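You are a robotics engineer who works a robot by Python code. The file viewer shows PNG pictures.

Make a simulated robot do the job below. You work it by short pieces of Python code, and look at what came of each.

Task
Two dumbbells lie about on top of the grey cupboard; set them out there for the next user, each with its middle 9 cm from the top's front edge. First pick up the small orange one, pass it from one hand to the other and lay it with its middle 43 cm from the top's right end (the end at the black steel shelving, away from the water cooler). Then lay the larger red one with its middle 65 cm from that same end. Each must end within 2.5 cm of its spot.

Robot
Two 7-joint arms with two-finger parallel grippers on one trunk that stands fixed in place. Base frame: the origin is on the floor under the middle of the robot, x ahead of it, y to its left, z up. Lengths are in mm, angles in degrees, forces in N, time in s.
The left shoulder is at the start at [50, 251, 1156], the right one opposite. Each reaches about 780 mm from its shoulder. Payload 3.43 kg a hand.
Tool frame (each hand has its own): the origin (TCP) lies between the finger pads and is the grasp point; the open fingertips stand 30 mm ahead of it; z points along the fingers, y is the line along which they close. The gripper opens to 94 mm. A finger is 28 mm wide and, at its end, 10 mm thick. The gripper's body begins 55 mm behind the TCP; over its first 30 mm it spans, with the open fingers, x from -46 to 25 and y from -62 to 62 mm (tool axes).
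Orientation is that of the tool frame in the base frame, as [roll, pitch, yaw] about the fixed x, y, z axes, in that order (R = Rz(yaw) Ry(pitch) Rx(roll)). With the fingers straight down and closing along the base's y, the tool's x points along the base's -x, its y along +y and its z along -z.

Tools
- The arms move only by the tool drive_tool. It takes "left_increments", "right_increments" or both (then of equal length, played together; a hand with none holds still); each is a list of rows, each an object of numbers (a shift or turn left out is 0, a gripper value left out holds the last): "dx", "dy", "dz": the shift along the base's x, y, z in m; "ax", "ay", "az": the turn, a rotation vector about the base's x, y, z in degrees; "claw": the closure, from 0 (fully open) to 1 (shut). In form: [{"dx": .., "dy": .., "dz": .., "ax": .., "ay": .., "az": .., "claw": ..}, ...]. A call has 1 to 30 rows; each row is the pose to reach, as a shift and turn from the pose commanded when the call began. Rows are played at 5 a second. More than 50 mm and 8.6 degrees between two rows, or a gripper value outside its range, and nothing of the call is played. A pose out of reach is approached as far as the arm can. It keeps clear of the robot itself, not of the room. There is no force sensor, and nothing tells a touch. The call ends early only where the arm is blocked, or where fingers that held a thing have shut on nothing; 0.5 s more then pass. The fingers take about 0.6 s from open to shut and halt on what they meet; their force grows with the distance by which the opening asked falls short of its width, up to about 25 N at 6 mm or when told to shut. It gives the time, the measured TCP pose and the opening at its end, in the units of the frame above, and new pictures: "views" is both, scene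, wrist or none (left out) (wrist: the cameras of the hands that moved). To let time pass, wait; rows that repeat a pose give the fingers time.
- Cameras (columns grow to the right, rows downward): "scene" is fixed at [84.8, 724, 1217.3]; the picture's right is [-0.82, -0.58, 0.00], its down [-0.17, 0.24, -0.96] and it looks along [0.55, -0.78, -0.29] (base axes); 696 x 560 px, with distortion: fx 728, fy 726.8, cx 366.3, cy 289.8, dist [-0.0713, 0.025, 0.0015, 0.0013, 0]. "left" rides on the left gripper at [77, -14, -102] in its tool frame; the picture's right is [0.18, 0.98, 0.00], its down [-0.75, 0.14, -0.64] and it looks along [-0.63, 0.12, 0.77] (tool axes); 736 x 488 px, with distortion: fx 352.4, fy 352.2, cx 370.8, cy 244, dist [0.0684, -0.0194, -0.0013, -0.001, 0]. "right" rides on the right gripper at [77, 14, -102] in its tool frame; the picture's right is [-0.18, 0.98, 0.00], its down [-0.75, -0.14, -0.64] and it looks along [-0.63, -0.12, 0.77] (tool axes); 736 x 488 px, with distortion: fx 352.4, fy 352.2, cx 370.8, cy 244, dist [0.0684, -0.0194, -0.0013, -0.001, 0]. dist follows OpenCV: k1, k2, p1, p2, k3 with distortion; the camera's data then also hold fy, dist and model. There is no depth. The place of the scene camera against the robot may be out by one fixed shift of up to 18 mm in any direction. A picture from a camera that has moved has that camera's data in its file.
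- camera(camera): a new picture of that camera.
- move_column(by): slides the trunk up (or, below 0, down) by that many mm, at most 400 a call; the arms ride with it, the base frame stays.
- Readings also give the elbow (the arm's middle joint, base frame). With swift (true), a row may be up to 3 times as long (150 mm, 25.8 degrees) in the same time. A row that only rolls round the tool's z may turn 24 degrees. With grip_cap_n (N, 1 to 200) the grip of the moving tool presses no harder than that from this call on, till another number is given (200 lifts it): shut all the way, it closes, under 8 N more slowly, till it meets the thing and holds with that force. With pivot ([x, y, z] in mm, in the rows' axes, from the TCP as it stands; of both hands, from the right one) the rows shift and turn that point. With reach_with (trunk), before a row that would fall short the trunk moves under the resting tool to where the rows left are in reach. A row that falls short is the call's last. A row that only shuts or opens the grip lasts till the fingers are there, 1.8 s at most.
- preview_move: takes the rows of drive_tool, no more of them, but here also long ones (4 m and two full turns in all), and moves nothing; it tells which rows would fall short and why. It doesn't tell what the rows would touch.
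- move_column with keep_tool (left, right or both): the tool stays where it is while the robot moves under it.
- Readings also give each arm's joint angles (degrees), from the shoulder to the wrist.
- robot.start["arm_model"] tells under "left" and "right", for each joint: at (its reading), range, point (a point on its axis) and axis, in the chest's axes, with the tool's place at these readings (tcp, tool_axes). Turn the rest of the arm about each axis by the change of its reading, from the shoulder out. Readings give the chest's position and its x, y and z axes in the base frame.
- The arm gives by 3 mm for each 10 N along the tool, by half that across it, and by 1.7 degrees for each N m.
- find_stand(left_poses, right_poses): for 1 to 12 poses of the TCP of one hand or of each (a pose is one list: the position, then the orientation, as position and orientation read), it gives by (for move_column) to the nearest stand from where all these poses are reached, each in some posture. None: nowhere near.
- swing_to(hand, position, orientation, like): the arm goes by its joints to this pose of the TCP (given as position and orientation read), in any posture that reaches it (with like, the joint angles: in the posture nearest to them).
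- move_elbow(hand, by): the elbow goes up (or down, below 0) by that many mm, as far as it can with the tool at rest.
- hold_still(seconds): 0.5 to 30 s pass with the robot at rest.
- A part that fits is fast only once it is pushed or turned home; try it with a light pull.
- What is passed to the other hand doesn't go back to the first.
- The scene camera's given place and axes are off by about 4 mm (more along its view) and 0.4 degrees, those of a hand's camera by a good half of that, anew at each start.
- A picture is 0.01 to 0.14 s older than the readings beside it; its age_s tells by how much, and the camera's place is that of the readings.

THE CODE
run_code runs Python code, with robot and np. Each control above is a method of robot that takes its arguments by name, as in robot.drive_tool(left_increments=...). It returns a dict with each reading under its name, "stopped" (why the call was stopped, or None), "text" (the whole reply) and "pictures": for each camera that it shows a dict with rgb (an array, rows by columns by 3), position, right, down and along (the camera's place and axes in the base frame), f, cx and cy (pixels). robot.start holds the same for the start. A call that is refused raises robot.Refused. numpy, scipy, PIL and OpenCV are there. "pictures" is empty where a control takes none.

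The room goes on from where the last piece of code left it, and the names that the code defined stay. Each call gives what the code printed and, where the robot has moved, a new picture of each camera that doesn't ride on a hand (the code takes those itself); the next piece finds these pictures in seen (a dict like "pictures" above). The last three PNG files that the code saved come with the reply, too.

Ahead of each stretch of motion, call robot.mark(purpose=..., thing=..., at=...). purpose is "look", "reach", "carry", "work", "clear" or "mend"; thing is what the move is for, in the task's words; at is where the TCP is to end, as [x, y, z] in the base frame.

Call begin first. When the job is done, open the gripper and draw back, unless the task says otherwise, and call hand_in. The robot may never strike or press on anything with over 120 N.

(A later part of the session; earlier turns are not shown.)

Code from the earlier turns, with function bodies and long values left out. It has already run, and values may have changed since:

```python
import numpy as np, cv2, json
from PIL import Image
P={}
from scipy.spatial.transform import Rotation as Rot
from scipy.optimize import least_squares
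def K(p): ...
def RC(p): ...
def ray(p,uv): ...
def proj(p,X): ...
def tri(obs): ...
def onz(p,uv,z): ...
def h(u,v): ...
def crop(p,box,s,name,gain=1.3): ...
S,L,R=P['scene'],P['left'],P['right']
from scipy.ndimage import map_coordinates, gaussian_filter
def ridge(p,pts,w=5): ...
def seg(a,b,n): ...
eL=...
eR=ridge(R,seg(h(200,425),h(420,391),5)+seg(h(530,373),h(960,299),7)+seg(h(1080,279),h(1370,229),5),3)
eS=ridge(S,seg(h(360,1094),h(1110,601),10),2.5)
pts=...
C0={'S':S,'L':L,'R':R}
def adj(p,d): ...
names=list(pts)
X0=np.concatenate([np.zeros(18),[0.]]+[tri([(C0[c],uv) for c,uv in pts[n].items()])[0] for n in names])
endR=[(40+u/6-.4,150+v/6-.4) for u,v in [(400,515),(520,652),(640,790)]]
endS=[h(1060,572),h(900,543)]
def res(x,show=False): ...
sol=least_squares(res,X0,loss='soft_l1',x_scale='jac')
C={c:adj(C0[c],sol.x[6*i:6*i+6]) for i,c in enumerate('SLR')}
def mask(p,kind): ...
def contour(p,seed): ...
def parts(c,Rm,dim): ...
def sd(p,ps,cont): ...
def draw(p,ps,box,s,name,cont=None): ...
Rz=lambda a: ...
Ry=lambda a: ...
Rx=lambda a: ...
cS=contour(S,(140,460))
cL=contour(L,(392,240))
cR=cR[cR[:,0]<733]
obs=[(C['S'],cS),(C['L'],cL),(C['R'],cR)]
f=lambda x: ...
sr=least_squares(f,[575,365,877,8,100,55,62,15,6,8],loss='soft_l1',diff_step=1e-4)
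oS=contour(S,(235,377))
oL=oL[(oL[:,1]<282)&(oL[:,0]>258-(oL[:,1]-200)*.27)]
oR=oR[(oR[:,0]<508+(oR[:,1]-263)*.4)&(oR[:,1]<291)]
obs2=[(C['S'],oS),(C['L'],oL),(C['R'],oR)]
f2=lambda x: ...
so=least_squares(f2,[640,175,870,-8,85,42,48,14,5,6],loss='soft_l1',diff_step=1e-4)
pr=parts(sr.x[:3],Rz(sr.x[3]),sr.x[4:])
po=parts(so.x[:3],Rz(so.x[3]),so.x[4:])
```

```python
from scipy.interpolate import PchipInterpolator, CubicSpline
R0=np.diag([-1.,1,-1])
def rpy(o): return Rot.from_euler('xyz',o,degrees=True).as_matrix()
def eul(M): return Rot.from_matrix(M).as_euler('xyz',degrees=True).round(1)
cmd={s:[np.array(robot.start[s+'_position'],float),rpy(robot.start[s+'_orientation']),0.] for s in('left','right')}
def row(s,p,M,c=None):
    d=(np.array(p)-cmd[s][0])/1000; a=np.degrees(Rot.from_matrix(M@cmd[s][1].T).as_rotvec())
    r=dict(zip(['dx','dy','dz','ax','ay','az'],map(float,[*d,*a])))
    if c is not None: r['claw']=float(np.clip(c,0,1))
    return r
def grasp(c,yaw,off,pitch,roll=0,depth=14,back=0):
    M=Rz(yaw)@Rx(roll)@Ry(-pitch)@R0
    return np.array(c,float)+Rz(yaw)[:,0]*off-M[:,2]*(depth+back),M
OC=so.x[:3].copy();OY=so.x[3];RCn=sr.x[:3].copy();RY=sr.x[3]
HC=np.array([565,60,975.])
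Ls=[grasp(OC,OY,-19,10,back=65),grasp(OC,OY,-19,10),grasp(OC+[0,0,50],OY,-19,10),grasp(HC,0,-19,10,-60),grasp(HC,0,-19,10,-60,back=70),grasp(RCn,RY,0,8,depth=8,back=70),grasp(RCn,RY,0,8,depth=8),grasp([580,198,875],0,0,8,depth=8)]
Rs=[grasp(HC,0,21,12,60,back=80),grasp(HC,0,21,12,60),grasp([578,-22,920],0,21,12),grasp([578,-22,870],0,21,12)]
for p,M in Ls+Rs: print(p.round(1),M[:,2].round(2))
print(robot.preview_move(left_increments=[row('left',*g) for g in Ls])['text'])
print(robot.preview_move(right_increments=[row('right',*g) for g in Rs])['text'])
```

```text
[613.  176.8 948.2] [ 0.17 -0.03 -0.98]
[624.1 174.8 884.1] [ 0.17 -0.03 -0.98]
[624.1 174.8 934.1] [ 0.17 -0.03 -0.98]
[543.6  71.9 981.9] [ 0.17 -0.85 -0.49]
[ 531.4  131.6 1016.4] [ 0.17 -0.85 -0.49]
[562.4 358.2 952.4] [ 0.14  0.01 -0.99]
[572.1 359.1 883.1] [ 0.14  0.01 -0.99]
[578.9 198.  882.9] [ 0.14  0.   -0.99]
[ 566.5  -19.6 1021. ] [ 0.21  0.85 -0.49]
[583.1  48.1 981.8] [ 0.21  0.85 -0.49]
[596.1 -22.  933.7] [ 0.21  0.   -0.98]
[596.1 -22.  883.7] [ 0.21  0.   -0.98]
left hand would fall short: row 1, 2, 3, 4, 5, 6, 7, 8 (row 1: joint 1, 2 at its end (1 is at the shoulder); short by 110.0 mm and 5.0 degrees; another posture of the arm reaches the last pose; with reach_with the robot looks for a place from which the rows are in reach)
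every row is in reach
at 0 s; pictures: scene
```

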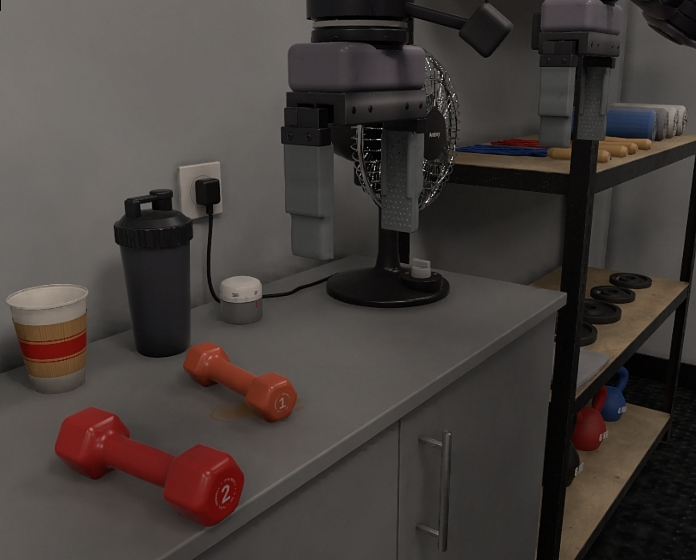

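```python
AM=robot.start['arm_model']; CH=np.array([0,0,1156.5])
def fk(s,q):
    m=AM[s]; M=np.eye(3); t=np.zeros(3); ps=[]
    for i in range(7):
        p=np.array(m['point'][i]); a=np.array(m['axis'][i]); a=a/np.linalg.norm(a)
        ps.append(M@p+t+CH)
        Q=Rot.from_rotvec(a*np.radians(q[i]-m['at'][i])).as_matrix()
        t=M@(p-Q@p)+t; M=M@Q
    return M@np.array(m['tcp'])+t+CH, M@np.array(m['tool_axes']).T, np.array(ps)
def ik(s,p,M,q0,w=0.003):
    lo,hi=np.array(AM[s]['range']).T
    def f(q):
        a,b,_=fk(s,q); return np.r_[a-p,np.degrees(Rot.from_matrix(b@M.T).as_rotvec())*3,w*(q-q0)]
    r=least_squares(f,np.clip(q0,lo+3,hi-3),bounds=(lo+2,hi-2),max_nfev=80); return r.x,np.linalg.norm(r.fun[:6])
qL=np.array(robot.start['left_joint angles']);qR=np.array(robot.start['right_joint angles'])
rng=np.random.default_rng(0); lo,hi=np.array(AM['left']['range']).T
sols=[]
for i in range(50):
    q,e=ik('left',*Ls[0],rng.uniform(lo,hi) if i else qL)
    if e<1: sols.append(q)
sols.sort(key=lambda q:np.linalg.norm(q-qL))
for q in sols:
    path=np.array([fk('left',qL+(q-qL)*t)[0] for t in np.linspace(0,1,21)]); d=path[-1]-path[0]; d/=np.linalg.norm(d)
    print(q.round(0),round(np.linalg.norm(q-qL)),'elbow',fk('left',q)[2][3].round(0),'dev',np.linalg.norm(np.cross(path-path[0],d),axis=1).max().round(),'zmin',path[:,2].min().round(),'len',np.linalg.norm(np.diff(path,axis=0),axis=1).sum().round())
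```

```text
[ 70.  14. -50.  56.  50. -96.  19.] 198 elbow [ 329.  308. 1069.] dev 275.0 zmin 890.0 len 792.0
[ 75.  17. -61.  56.  60. -92.  23.] 200 elbow [ 332.  322. 1090.] dev 265.0 zmin 891.0 len 768.0
[  65.    8.  -34.   56.   34. -102.   13.] 201 elbow [ 325.  283. 1046.] dev 292.0 zmin 887.0 len 830.0
[  64.    6.  -29.   56.   29. -103.   11.] 203 elbow [ 324.  274. 1040.] dev 298.0 zmin 886.0 len 843.0
[  63.    5.  -26.   56.   26. -104.   10.] 205 elbow [ 323.  267. 1037.] dev 302.0 zmin 885.0 len 853.0
[ 86.  20. -87.  56.  81. -81.  26.] 211 elbow [ 336.  335. 1138.] dev 242.0 zmin 889.0 len 729.0
[ 90.  20. -94.  56.  88. -77.  27.] 216 elbow [ 336.  335. 1153.] dev 237.0 zmin 887.0 len 720.0
[  94.   20. -103.   56.   95.  -73.   27.] 223 elbow [ 337.  333. 1171.] dev 229.0 zmin 884.0 len 711.0
[  95.   19. -105.   56.   97.  -72.   26.] 225 elbow [ 337.  332. 1175.] dev 227.0 zmin 884.0 len 710.0
[ 101.   17. -119.   56.  109.  -66.   25.] 237 elbow [ 336.  322. 1201.] dev 214.0 zmin 878.0 len 705.0
[ 63. -21.  26.  56. 148. 102. 162.] 289 elbow [ 308.  153. 1044.] dev 462.0 zmin 909.0 len 1519.0
[ 63. -21.  26.  56. 148. 102. 162.] 289 elbow [ 308.  153. 1044.] dev 462.0 zmin 909.0 len 1519.0
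[ 63. -21.  26.  56. 148. 102. 162.] 289 elbow [ 308.  153. 1044.] dev 462.0 zmin 909.0 len 1519.0
[ 103.   16. -125.   56.  -65.   64. -156.] 393 elbow [ 336.  316. 1212.] dev 351.0 zmin 927.0 len 1020.0
[  94.   20. -103.   56.  -85.   73. -153.] 393 elbow [ 337.  333. 1171.] dev 359.0 zmin 934.0 len 982.0
[  92.   20.  -99.   56.  -88.   75. -153.] 394 elbow [ 336.  334. 1164.] dev 359.0 zmin 935.0 len 976.0
[  80.   19.  -74.   56. -109.   86. -155.] 400 elbow [ 334.  331. 1114.] dev 362.0 zmin 937.0 len 944.0
[  74.   16.  -58.   56. -122.   93. -158.] 408 elbow [ 331.  319. 1084.] dev 363.0 zmin 937.0 len 942.0
[  71.   15.  -52.   56. -128.   95. -160.] 412 elbow [ 330.  312. 1073.] dev 363.0 zmin 936.0 len 947.0
at 0 s; pictures: none, as the robot has not moved
```

```python
print('bottle dir',onz(C['L'],h(1370,735),847),'cloth',onz(C['L'],h(1130,462),847),onz(C['L'],h(980,635),847))
for p,pit in [((595,185,1030),10),((580,200,1030),10),((560,220,1030),10),((520,240,1050),8),((480,260,1070),5),((430,280,1100),3),((560,220,1060),20),((590,185,1020),20)]:
    M=Rz(-8)@Ry(-pit)@R0
    for q0 in ([80,20,-70,70,70,-90,25],[100,25,-90,70,90,-80,27],[115,20,-110,70,110,-65,25]):
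        q,e=ik('left',np.array(p),M,np.array(q0,float))
        F=[fk('left',qL+(q-qL)*t) for t in np.linspace(0,1,21)]
        path=np.array([f[0] for f in F]); d=path[-1]-path[0]; d/=np.linalg.norm(d)
        ln=np.linalg.norm(np.diff(path,axis=0),axis=1).sum()
        print(p,q.round(0),round(e,1),'el',F[-1][2][3].round(0),'dev',np.linalg.norm(np.cross(path-path[0],d),axis=1).max().round(),'zmin',path[:,2].min().round(),'mid',path[10].round(),'tot',(ln+np.linalg.norm(path[-1]-Ls[0][0])).round())
```

```text
bottle dir [801.1 975.6 847. ] cloth [543.2 592.1 847. ] [734.3 567.6 847. ]
(595, 185, 1030) [ 86.  22. -68.  63.  72. -97.  29.] 0.0 el [ 332.  347. 1142.] dev 229.0 zmin 956.0 mid [ 429.  486. 1004.] tot 774.0
(595, 185, 1030) [ 98.  24. -93.  63.  91. -85.  31.] 0.0 el [ 327.  355. 1195.] dev 209.0 zmin 955.0 mid [435. 453. 993.] tot 741.0
(595, 185, 1030) [ 110.   21. -117.   63.  111.  -74.   29.] 0.0 el [ 319.  343. 1246.] dev 190.0 zmin 949.0 mid [442. 409. 979.] tot 727.0
(580, 200, 1030) [ 84.  27. -68.  70.  73. -98.  31.] 0.0 el [ 323.  369. 1138.] dev 218.0 zmin 966.0 mid [ 419.  481. 1012.] tot 740.0
(580, 200, 1030) [ 99.  29. -93.  70.  91. -85.  33.] 0.0 el [ 317.  378. 1196.] dev 200.0 zmin 965.0 mid [ 426.  450. 1003.] tot 708.0
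(580, 200, 1030) [ 112.   26. -118.   70.  110.  -73.   31.] 0.0 el [ 309.  364. 1252.] dev 181.0 zmin 960.0 mid [435. 406. 989.] tot 696.0
(560, 220, 1030) [ 83.  32. -67.  77.  74. -99.  33.] 0.0 el [ 310.  395. 1133.] dev 207.0 zmin 977.0 mid [ 408.  476. 1023.] tot 704.0
(560, 220, 1030) [ 99.  35. -93.  77.  91. -85.  35.] 0.0 el [ 303.  405. 1196.] dev 190.0 zmin 977.0 mid [ 415.  448. 1013.] tot 676.0
(560, 220, 1030) [ 115.   31. -119.   77.  109.  -72.   32.] 0.0 el [ 294.  390. 1258.] dev 172.0 zmin 972.0 mid [ 426.  405. 1000.] tot 668.0
(520, 240, 1050) [  85.   39.  -66.   87.   79. -104.   37.] 0.0 el [ 291.  426. 1142.] dev 183.0 zmin 1004.0 mid [ 389.  462. 1041.] tot 674.0
(520, 240, 1050) [102.  42. -92.  87.  94. -90.  38.] 0.0 el [ 280.  435. 1205.] dev 171.0 zmin 1004.0 mid [ 396.  439. 1034.] tot 652.0
(520, 240, 1050) [ 120.   38. -120.   87.  109.  -75.   34.] 0.0 el [ 268.  420. 1271.] dev 155.0 zmin 1001.0 mid [ 409.  399. 1021.] tot 649.0
(480, 260, 1070) [  88.   46.  -68.   95.   87. -107.   40.] 0.0 el [ 271.  451. 1157.] dev 163.0 zmin 1028.0 mid [ 371.  449. 1058.] tot 654.0
(480, 260, 1070) [105.  48. -91.  95.  98. -95.  39.] 0.0 el [ 257.  458. 1212.] dev 156.0 zmin 1028.0 mid [ 377.  433. 1052.] tot 641.0
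(480, 260, 1070) [ 125.   44. -120.   95.  111.  -81.   35.] 0.0 el [ 241.  445. 1278.] dev 143.0 zmin 1024.0 mid [ 390.  398. 1040.] tot 643.0
(430, 280, 1100) [  92.   53.  -67.  103.   95. -111.   43.] 0.0 el [ 244.  477. 1172.] dev 139.0 zmin 1060.0 mid [ 349.  435. 1080.] tot 641.0
(430, 280, 1100) [ 109.   55.  -89.  103.  103. -101.   42.] 0.0 el [ 227.  483. 1219.] dev 135.0 zmin 1058.0 mid [ 353.  425. 1075.] tot 638.0
(430, 280, 1100) [ 131.   52. -118.  103.  113.  -88.   37.] 0.0 el [ 205.  474. 1280.] dev 128.0 zmin 1054.0 mid [ 365.  398. 1064.] tot 646.0
(560, 220, 1060) [ 83.  37. -64.  87.  70. -95.  37.] 0.0 el [ 299.  414. 1136.] dev 193.0 zmin 1003.0 mid [ 409.  469. 1040.] tot 699.0
(560, 220, 1060) [101.  40. -91.  87.  86. -81.  40.] 0.0 el [ 287.  426. 1204.] dev 179.0 zmin 1004.0 mid [ 416.  445. 1032.] tot 675.0
(560, 220, 1060) [ 120.   36. -119.   87.  102.  -65.   39.] 0.0 el [ 274.  411. 1272.] dev 162.0 zmin 1001.0 mid [ 430.  403. 1019.] tot 667.0
(590, 185, 1020) [ 81.  29. -67.  78.  66. -90.  36.] 0.0 el [ 317.  379. 1123.] dev 217.0 zmin 962.0 mid [ 425.  476. 1010.] tot 726.0
(590, 185, 1020) [ 97.  31. -93.  78.  83. -76.  40.] 0.0 el [ 313.  389. 1188.] dev 199.0 zmin 963.0 mid [ 433.  447. 1001.] tot 695.0
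(590, 185, 1020) [ 113.   27. -119.   78.  101.  -61.   39.] 0.0 el [ 305.  372. 1253.] dev 179.0 zmin 960.0 mid [445. 400. 988.] tot 681.0
at 0 s; pictures: none, as the robot has not moved
```

```python
robot.mark(purpose='reach',thing='small orange dumbbell',at=[float(v) for v in Ls[1][0].round()])
p=np.array([560,220,1030.]);M=Rz(-8)@Ry(-10)@R0
r=robot.swing_to(hand='left',position=p.tolist(),orientation=eul(M).tolist(),like=[105,34,-103,77,98,-80,34])
print(r['text'])
cmd['left'][:2]=[p,M]
print(robot.preview_move(left_increments=[row('left',*g) for g in Ls])['text'])
L1=robot.camera(camera='left')['pictures']['left']
draw(L1,pr+po,(0,0,736,488),2,'a.png')
```

```text
time_s: 4.8
left_position: [559.9, 219.5, 1030.1]
left_orientation: [179.7, 10.1, 172.1]
left_grip_width: 94.3
left_joint angles: [103.1, 34.3, -99.5, 77.5, 95.1, -82.3, 34.8]
left_elbow: [299.8, 404.2, 1212.9]
right_position: [340.2, -14.7, 1172.1]
right_orientation: [179.9, 0.1, -179.9]
right_grip_width: 93.9
right_joint angles: [117.7, 12.0, -81.2, 94.3, -61.4, 101.3, -92.8]
right_elbow: [310.2, -292.9, 1293.4]
trunk travel left (down, up): [-372.0, 60.0]
chest position: [0.4, -0.0, 1156.0]
chest axes: [[1.0, 0.0, -0.0001], [0.0, 1.0, 0.0001], [0.0001, -0.0001, 1.0]]
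every row is in reach
at 5 s; pictures: scene, a.png
```

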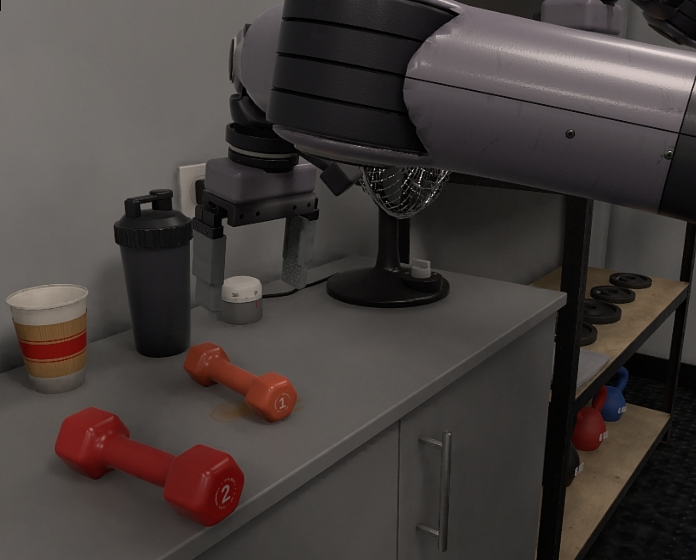

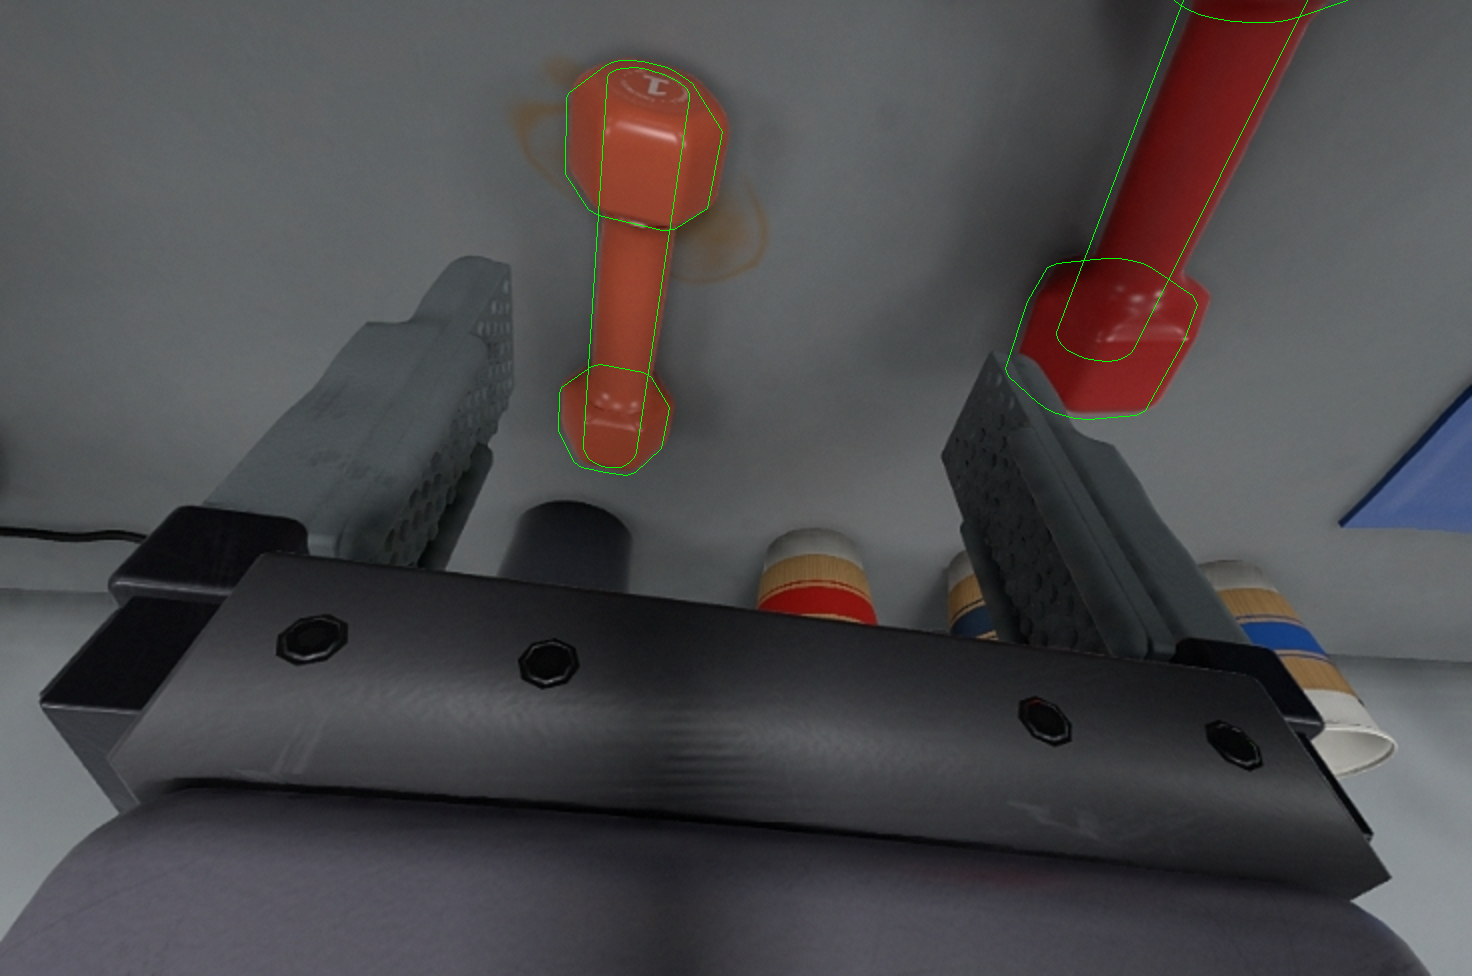

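```python
def tcp(r,s): return np.array(r[s+'_position'],float),rpy(r[s+'_orientation'])
p,M=tcp(r,'left')
print((proj(L1,[p+M@np.array([a,b*47.1,30]) for b in(-1,1) for a in (14,-14)])*2+.5).round())
p,M=tcp(robot.start,'right')
print((proj(R,[p+M@np.array([a,b*47.1,30]) for b in(-1,1) for a in (14,-14)])*2+.5).round())
def fix(p,c):
    A=RC(C0[c]);B=RC(C[c]); dR=A.T@B; dt=A.T@(C[c]['position']-C0[c]['position'])
    q=dict(p);M=RC(p);q['position']=p['position']+M@dt;q['right'],q['down'],q['along']=(M@dR).T;return q
o1=contour(L1,(315,150)); r1=contour(L1,(590,80)); r1=r1[(r1[:,1]>3)&~((r1[:,0]<536)&(r1[:,1]>172))]
for LL in (L1,fix(L1,'L')):
    ob=obs2+[(LL,o1)]
    so2=least_squares(lambda x:np.concatenate([sd(p,parts(x[:3],Rz(x[3]),[x[4],x[5],x[6],x[7],x[8],7]),c) for p,c in ob]),[645,171,870,-10,85,40,46,13,7],loss='soft_l1',diff_step=1e-4); print(so2.x.round(1),np.abs(so2.fun).mean())
    ob=obs+[(LL,r1)]
    sr2=least_squares(lambda x:np.concatenate([sd(p,parts(x[:3],Rz(x[3]),x[4:]),c) for p,c in ob]),sr.x,loss='soft_l1',diff_step=1e-4); print(sr2.x.round(1),np.abs(sr2.fun).mean())
```

```text
[[510. 272.]
 [514. 395.]
 [973. 354.]
 [925. 459.]]
[[507. 347.]
 [556. 453.]
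 [972. 265.]
 [969. 389.]]
[641.8 173.5 871.7 -10.   84.1  39.3  46.   13.    7. ] 0.603693769398946
[571.1 360.8 876.8   5.1  94.9  50.9  56.5  14.9   7.1   9.6] 1.2259790430926836
[642.5 173.6 871.8 -10.   84.   39.2  46.   13.    6.6] 0.5743609806452903
[571.1 361.2 877.1   5.2  95.4  52.   56.7  15.    8.2  10.5] 1.3286707553697752
at 5 s; pictures: none, as the robot has not moved
```

```python
from math import comb
def ease(t): return t*t*(3-2*t)
def ramp(t,a,b): return ease(np.clip((t-a)/(b-a),0,1))
def trap(t,k=.25):
    t=np.clip(t,0,1); v=1/(1-k)
    return v*t*t/(2*k) if t<k else (1-v*(1-t)**2/(2*k) if t>1-k else v*(t-k/2))
def path(start,ctrl,Mend,n,rw=(0,1),claw=None,cw=(0,1)):
    Pn=np.array([start[0]]+list(ctrl),float); k=len(Pn)-1
    u=np.linspace(0,1,400); B=sum(comb(k,i)*(u**i*(1-u)**(k-i))[:,None]*Pn[i] for i in range(k+1))
    sl=np.r_[0,np.cumsum(np.linalg.norm(np.diff(B,axis=0),axis=1))]; sl/=max(sl[-1],1e-9)
    rv=Rot.from_matrix(Mend@start[1].T).as_rotvec(); out=[]
    for t in np.arange(1,n+1)/n:
        s=ease(t); p=np.array([np.interp(s,sl,B[:,j]) for j in range(3)])
        M=Rot.from_rotvec(rv*trap((t-rw[0])/(rw[1]-rw[0]))).as_matrix()@start[1]
        c=start[2] if claw is None else start[2]+(claw-start[2])*ramp(t,*cw)
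        out.append([p,M,c])
    return out
def go(left=None,right=None,**kw):
    a={}
    for s,tr in (('left',left),('right',right)):
        if tr: a[s+'_increments']=[row(s,*w) for w in tr]
    r=robot.drive_tool(**a,**kw)
    for s,tr in (('left',left),('right',right)):
        if tr:
            if r['stopped'] is None: cmd[s]=list(tr[-1])
            else: cmd[s]=[*tcp(r,s),tr[-1][2]]
            p,M=tcp(r,s); print(s,p,'err',(p-tr[-1][0]).round(1),np.degrees(Rot.from_matrix(M@tr[-1][1].T).as_rotvec()).round(1),'grip',r[s+'_grip_width'],r[s+'_joint angles'])
    print('t',r['time_s'],'stopped',r['stopped'],'chest',r['chest position']); return r
def mark(pu,th,p): robot.mark(purpose=pu,thing=th,at=[float(v) for v in np.round(p)])
OC=np.array([643,172.5,871.3]);OY=-10
g,M=grasp(OC,OY,-19,10)
mark('reach','small orange dumbbell',g)
r=go(left=path(cmd['left'],[g-M[:,2]*100,g-M[:,2]*60,g],M,10,rw=(0,.6),claw=.35,cw=(0,.6)))
assert r['stopped'] is None and np.linalg.norm(tcp(r,'left')[0]-g)<4
r=go(left=[[g,M,1.]],views='wrist')
L2=r['pictures']['left']; OD=[84.3,39.3,46,13,7,7]
draw(L2,parts(OC,Rz(OY),OD),(0,0,736,488),2,'a.png')
```

```text
left [621.  175.7 884.7] err [-0.9 -0.5 -0.4] [-0.2  0.   0.2] grip 61.0 [85.3, 16.1, -100.8, 48.4, 90.8, -68.6, 23.5]
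t 7.2 stopped None chest [-1.1, 0.1, 1158.1]
left [621.  175.7 884.7] err [-0.9 -0.5 -0.4] [-0.2  0.   0.2] grip 26.4 [85.3, 16.1, -100.8, 48.3, 90.8, -68.6, 23.3]
t 8.1 stopped None chest [-1.1, 0.1, 1158.1]
at 8 s; pictures: scene, a.png
```

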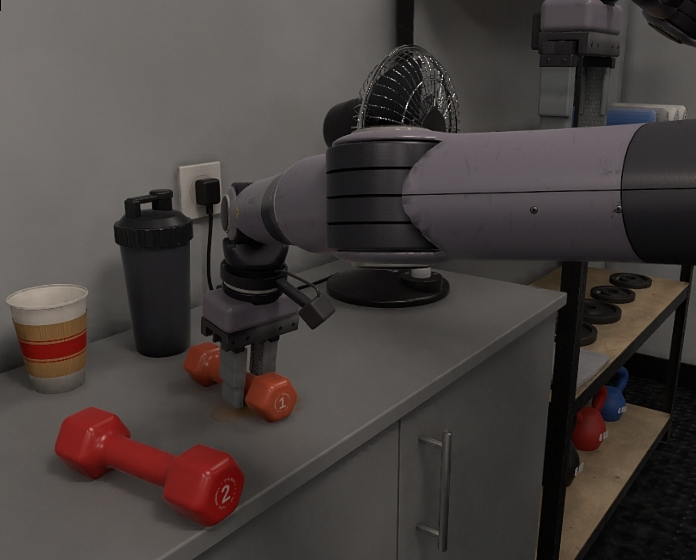

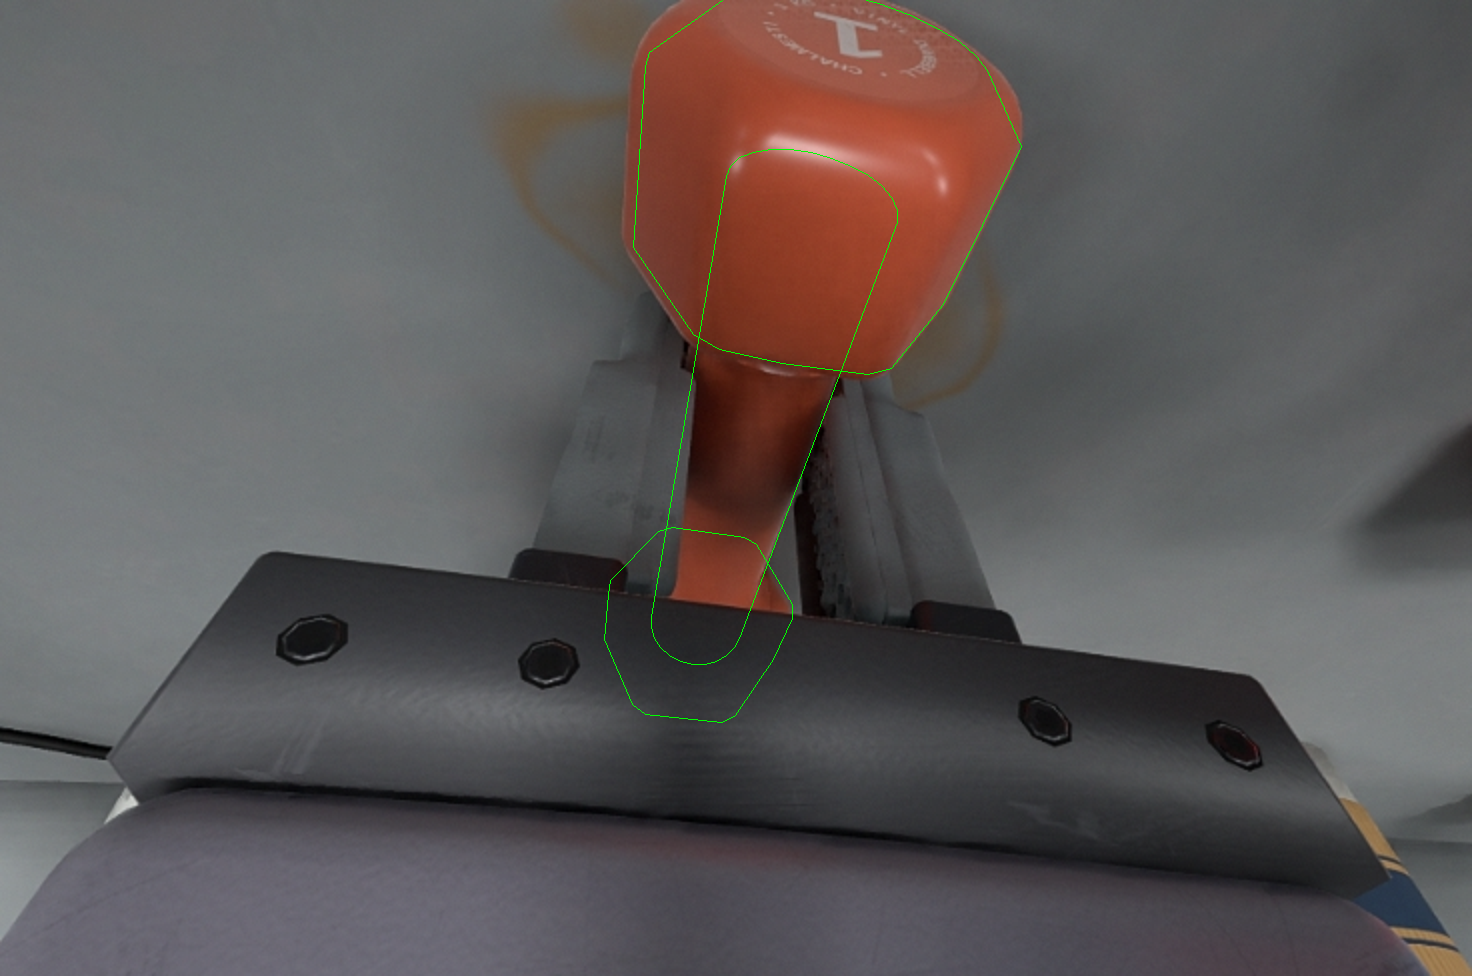

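```python
gH,MH=grasp(HC,0,-19,10,-60)
mark('carry','small orange dumbbell',gH)
r=go(left=path(cmd['left'],[g+[0,0,20],g+[-6,-5,38]],M,5),views='both')
L3=r['pictures']['left'];S3=r['pictures']['scene']
d=tcp(r,'left')[0]-np.array([621,175.7,884.7])
draw(L3,parts(OC+d,Rz(OY),OD),(0,0,736,488),2,'a.png');draw(fix(S3,'S'),parts(OC+d,Rz(OY),OD),(150,260,370,440),5,'b.png')
```

```text
left [616.1 171.5 922.5] err [ 0.2  0.3 -0.6] [-0.1  0.3  0.2] grip 26.5 [89.0, 18.1, -99.3, 53.5, 90.8, -72.9, 26.3]
t 9.4 stopped None chest [-0.0, -0.3, 1157.9]
at 9 s; pictures: scene, a.png, b.png
```

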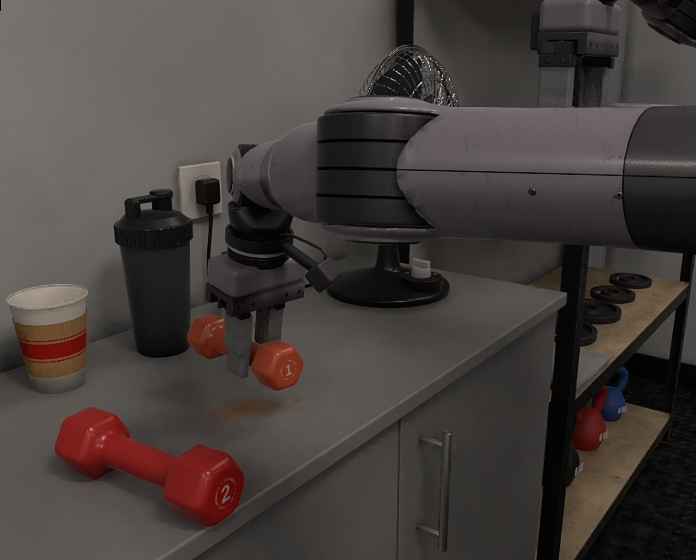

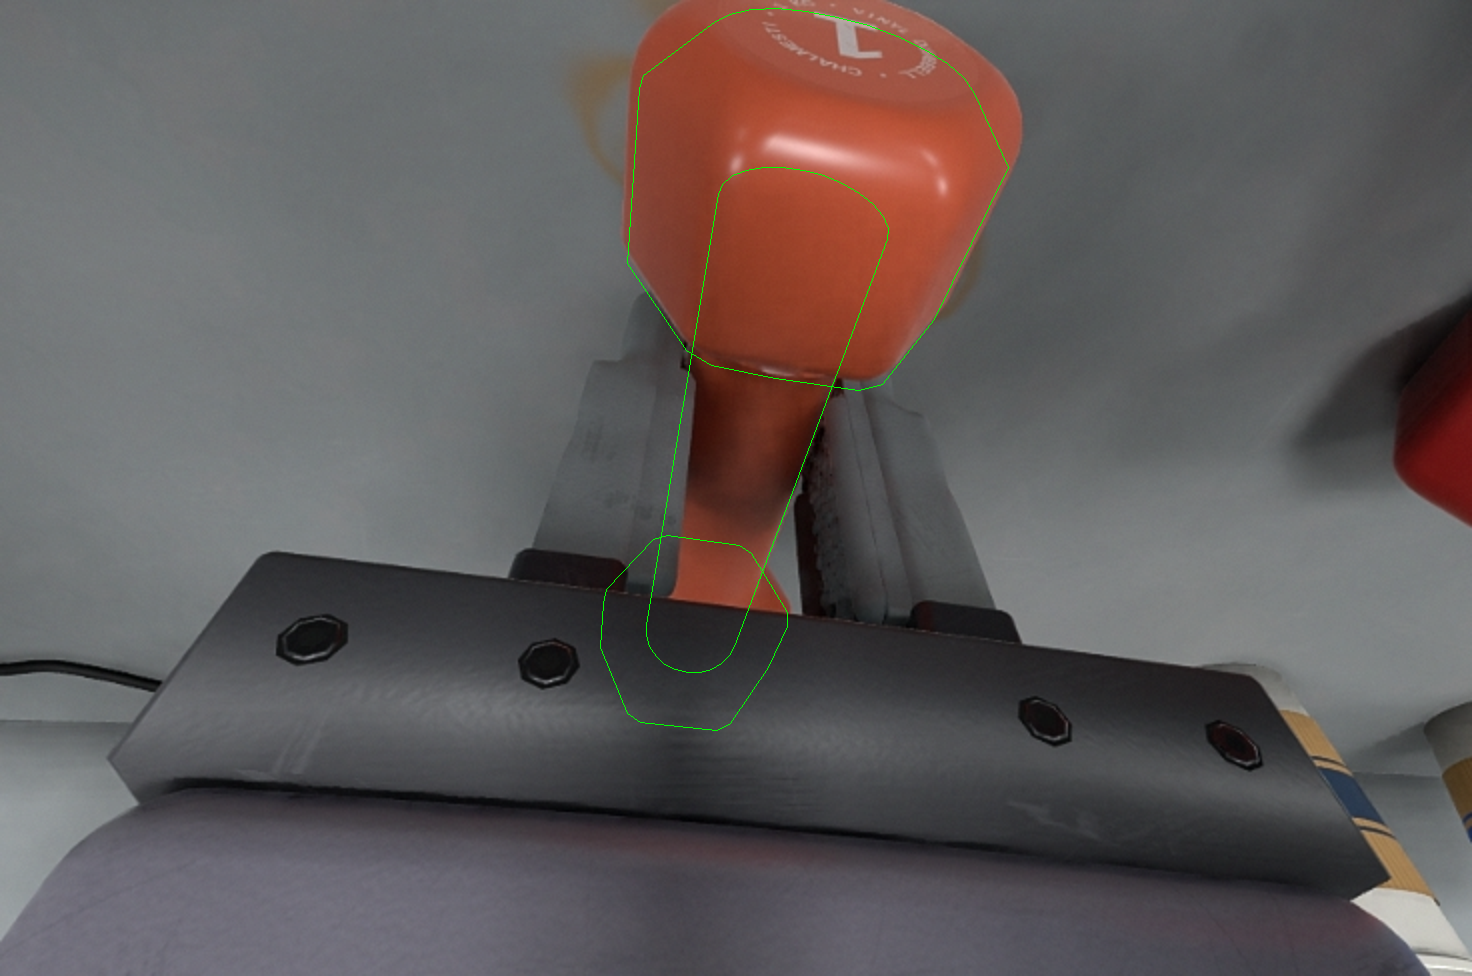

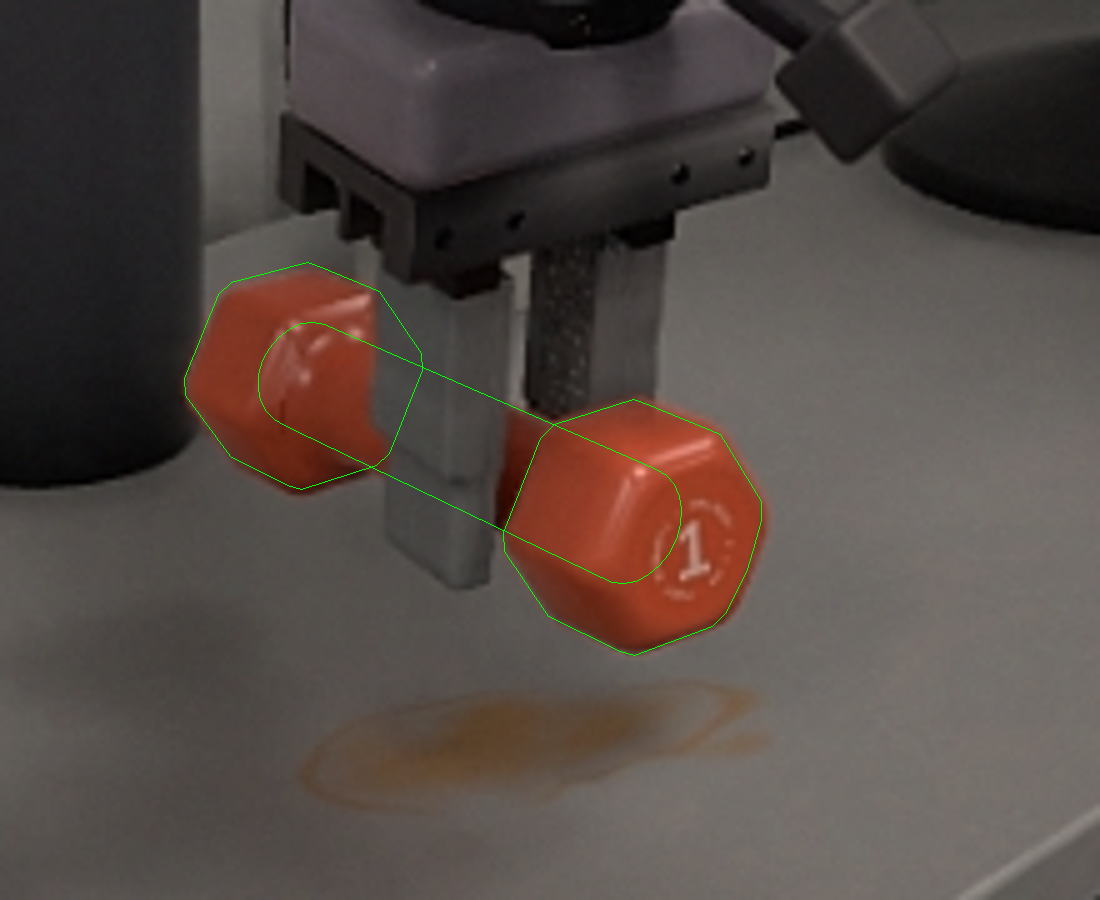

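```python
gR,MR=grasp(HC,0,21,11,60,back=70)
tl=path(cmd['left'],[cmd['left'][0]+[-15,-20,45],gH],MH,13)
tr=path(cmd['right'],[gR-MR[:,2]*50,gR],MR,13,claw=.36,cw=(.1,.8))
pv=robot.preview_move(left_increments=[row('left',*w) for w in tl],right_increments=[row('right',*w) for w in tr])['text'];print(pv)
assert 'every row' in pv
mark('carry','small orange dumbbell',gH)
r=go(left=tl,right=tr,views='both'); rH=r
R4=r['pictures']['right'];L4=r['pictures']['left'];S4=r['pictures']['scene']
ph=parts(HC,Rx(-60),OD)
draw(R4,ph,(0,0,736,488),2,'a.png');draw(L4,ph,(0,0,736,488),2,'b.png');draw(fix(S4,'S'),ph,(250,180,470,360),5,'c.png')
```

```text
every row is in reach
left [543.8  72.4 982. ] err [0.2 0.5 0.1] [-0.   0.2  0. ] grip 26.4 [70.4, 37.2, -75.0, 82.2, 119.8, -45.4, 29.5]
right [ 570.8  -10.6 1015.8] err [ 0.8  0.8 -0.4] [-0.   0.3  0.3] grip 62.1 [73.1, 25.2, -70.5, 73.5, -68.6, 48.2, -142.6]
t 13.0 stopped None chest [1.1, 0.1, 1156.8]
at 13 s; pictures: scene, a.png, b.png, c.png
```

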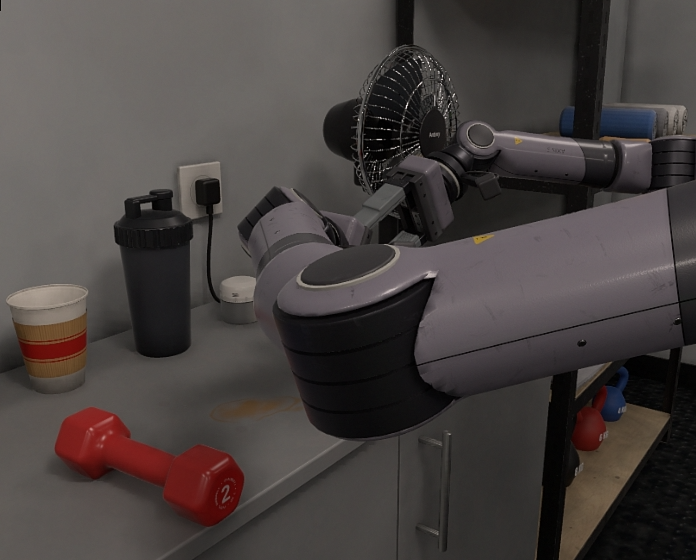

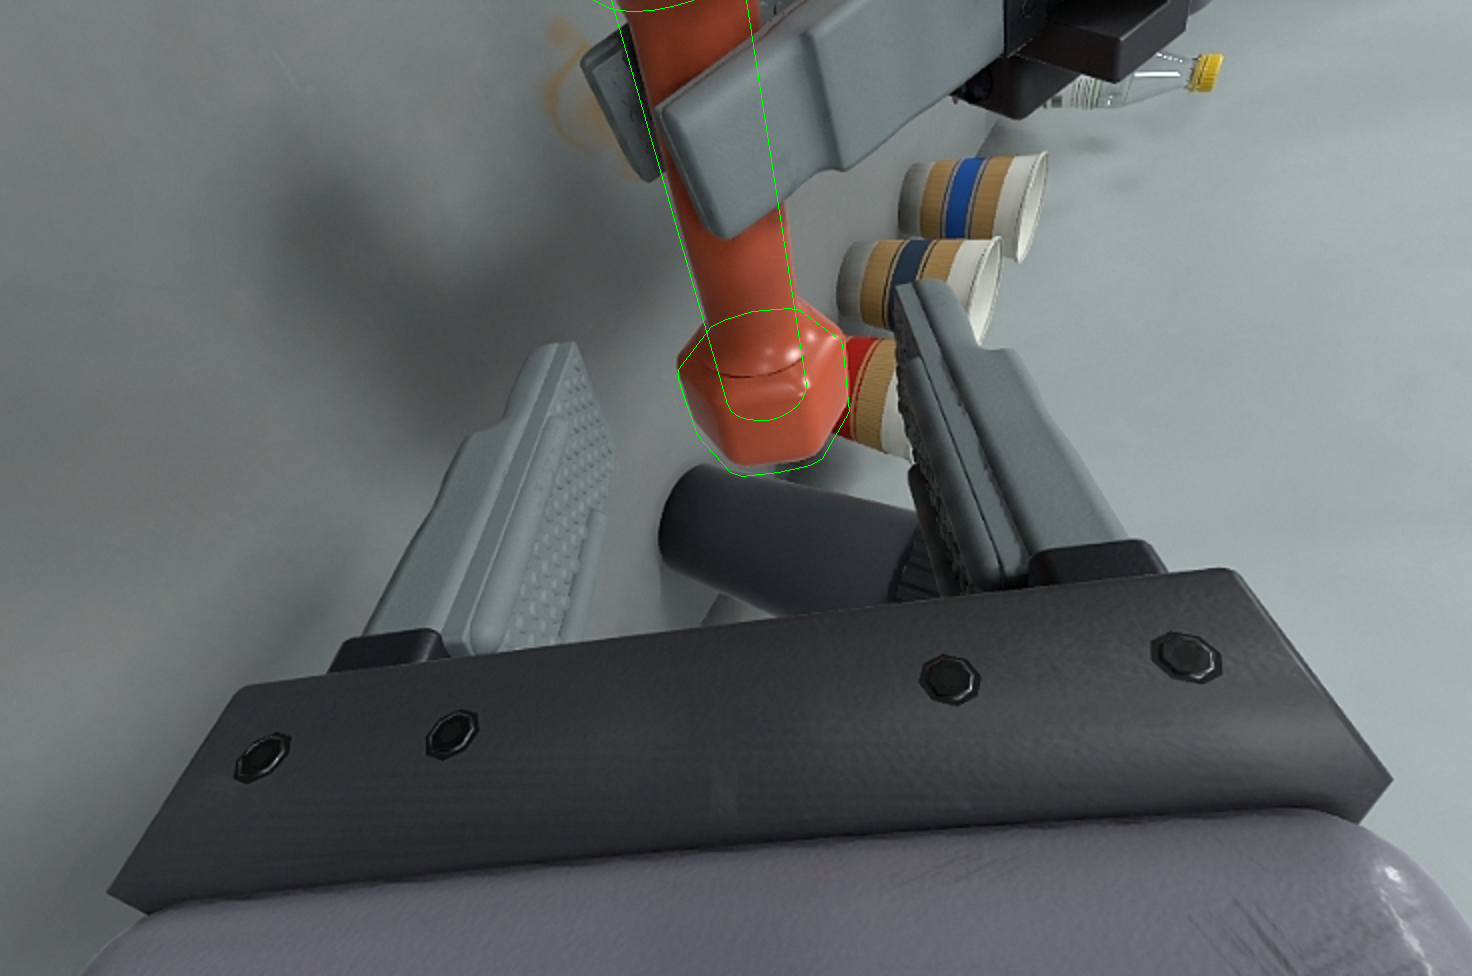

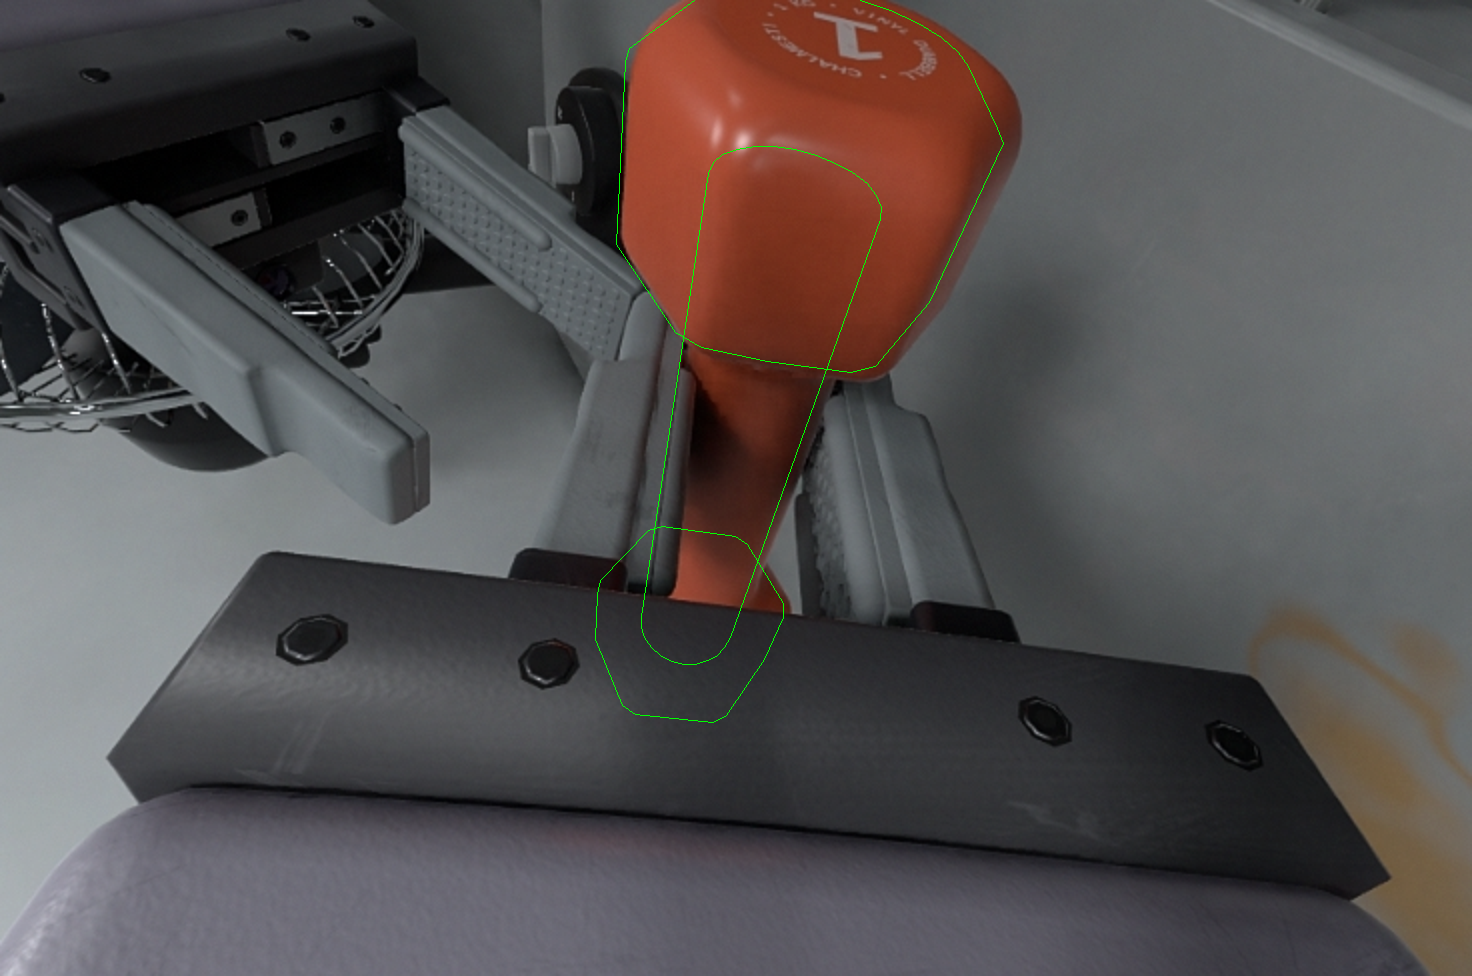

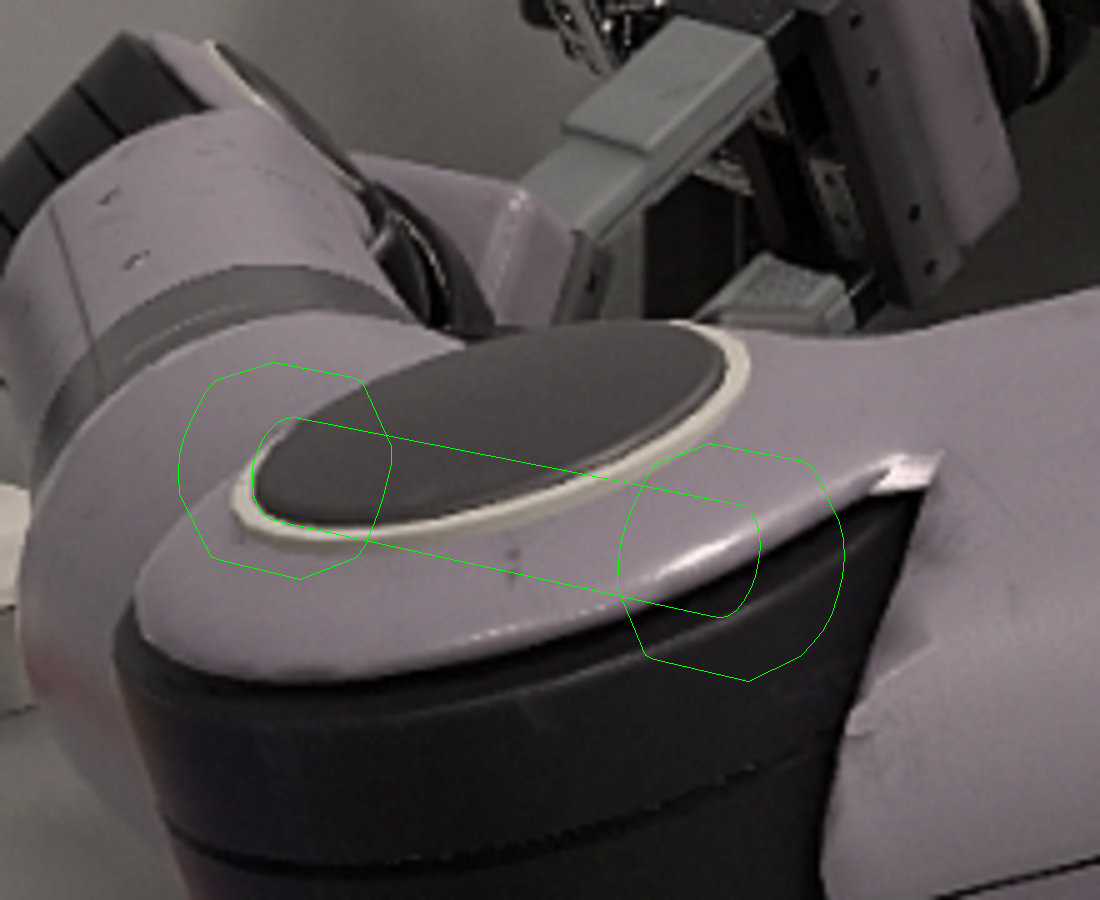

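```python
def fingers(p,M,w):
    return [np.array([p+M@np.array([a,s*(w/2+t),z]) for a in(-14,14) for t in(0,10) for z in(30,0)]) for s in(-1,1)]
fl=fingers(*tcp(rH,'left'),26.4);fr=fingers(*tcp(rH,'right'),62.1)
g2,_=grasp(HC,0,21,11,60); ft=fingers(g2,MR,26.4)
draw(R4,fl+fr+ph[1:2],(220,0,540,260),4,'a.png');draw(L4,fl+fr,(100,100,500,320),4,'b.png');draw(R4,ft,(220,0,540,260),4,'c.png')
for s,pp in (('left',L4),('right',R4)):
    p,M=tcp(rH,s); print(s,(M.T@(pp['position']-p)).round(1),(M.T@RC(pp)).T.round(3))
```

```text
left [  76.9  -13.9 -101.6] [[ 0.183  0.983  0.001]
 [-0.754  0.141 -0.642]
 [-0.631  0.117  0.767]]
right [  77.1   15.4 -101.1] [[-0.188  0.982 -0.001]
 [-0.752 -0.145 -0.643]
 [-0.632 -0.12   0.766]]
at 13 s; pictures: a.png, b.png, c.png
```

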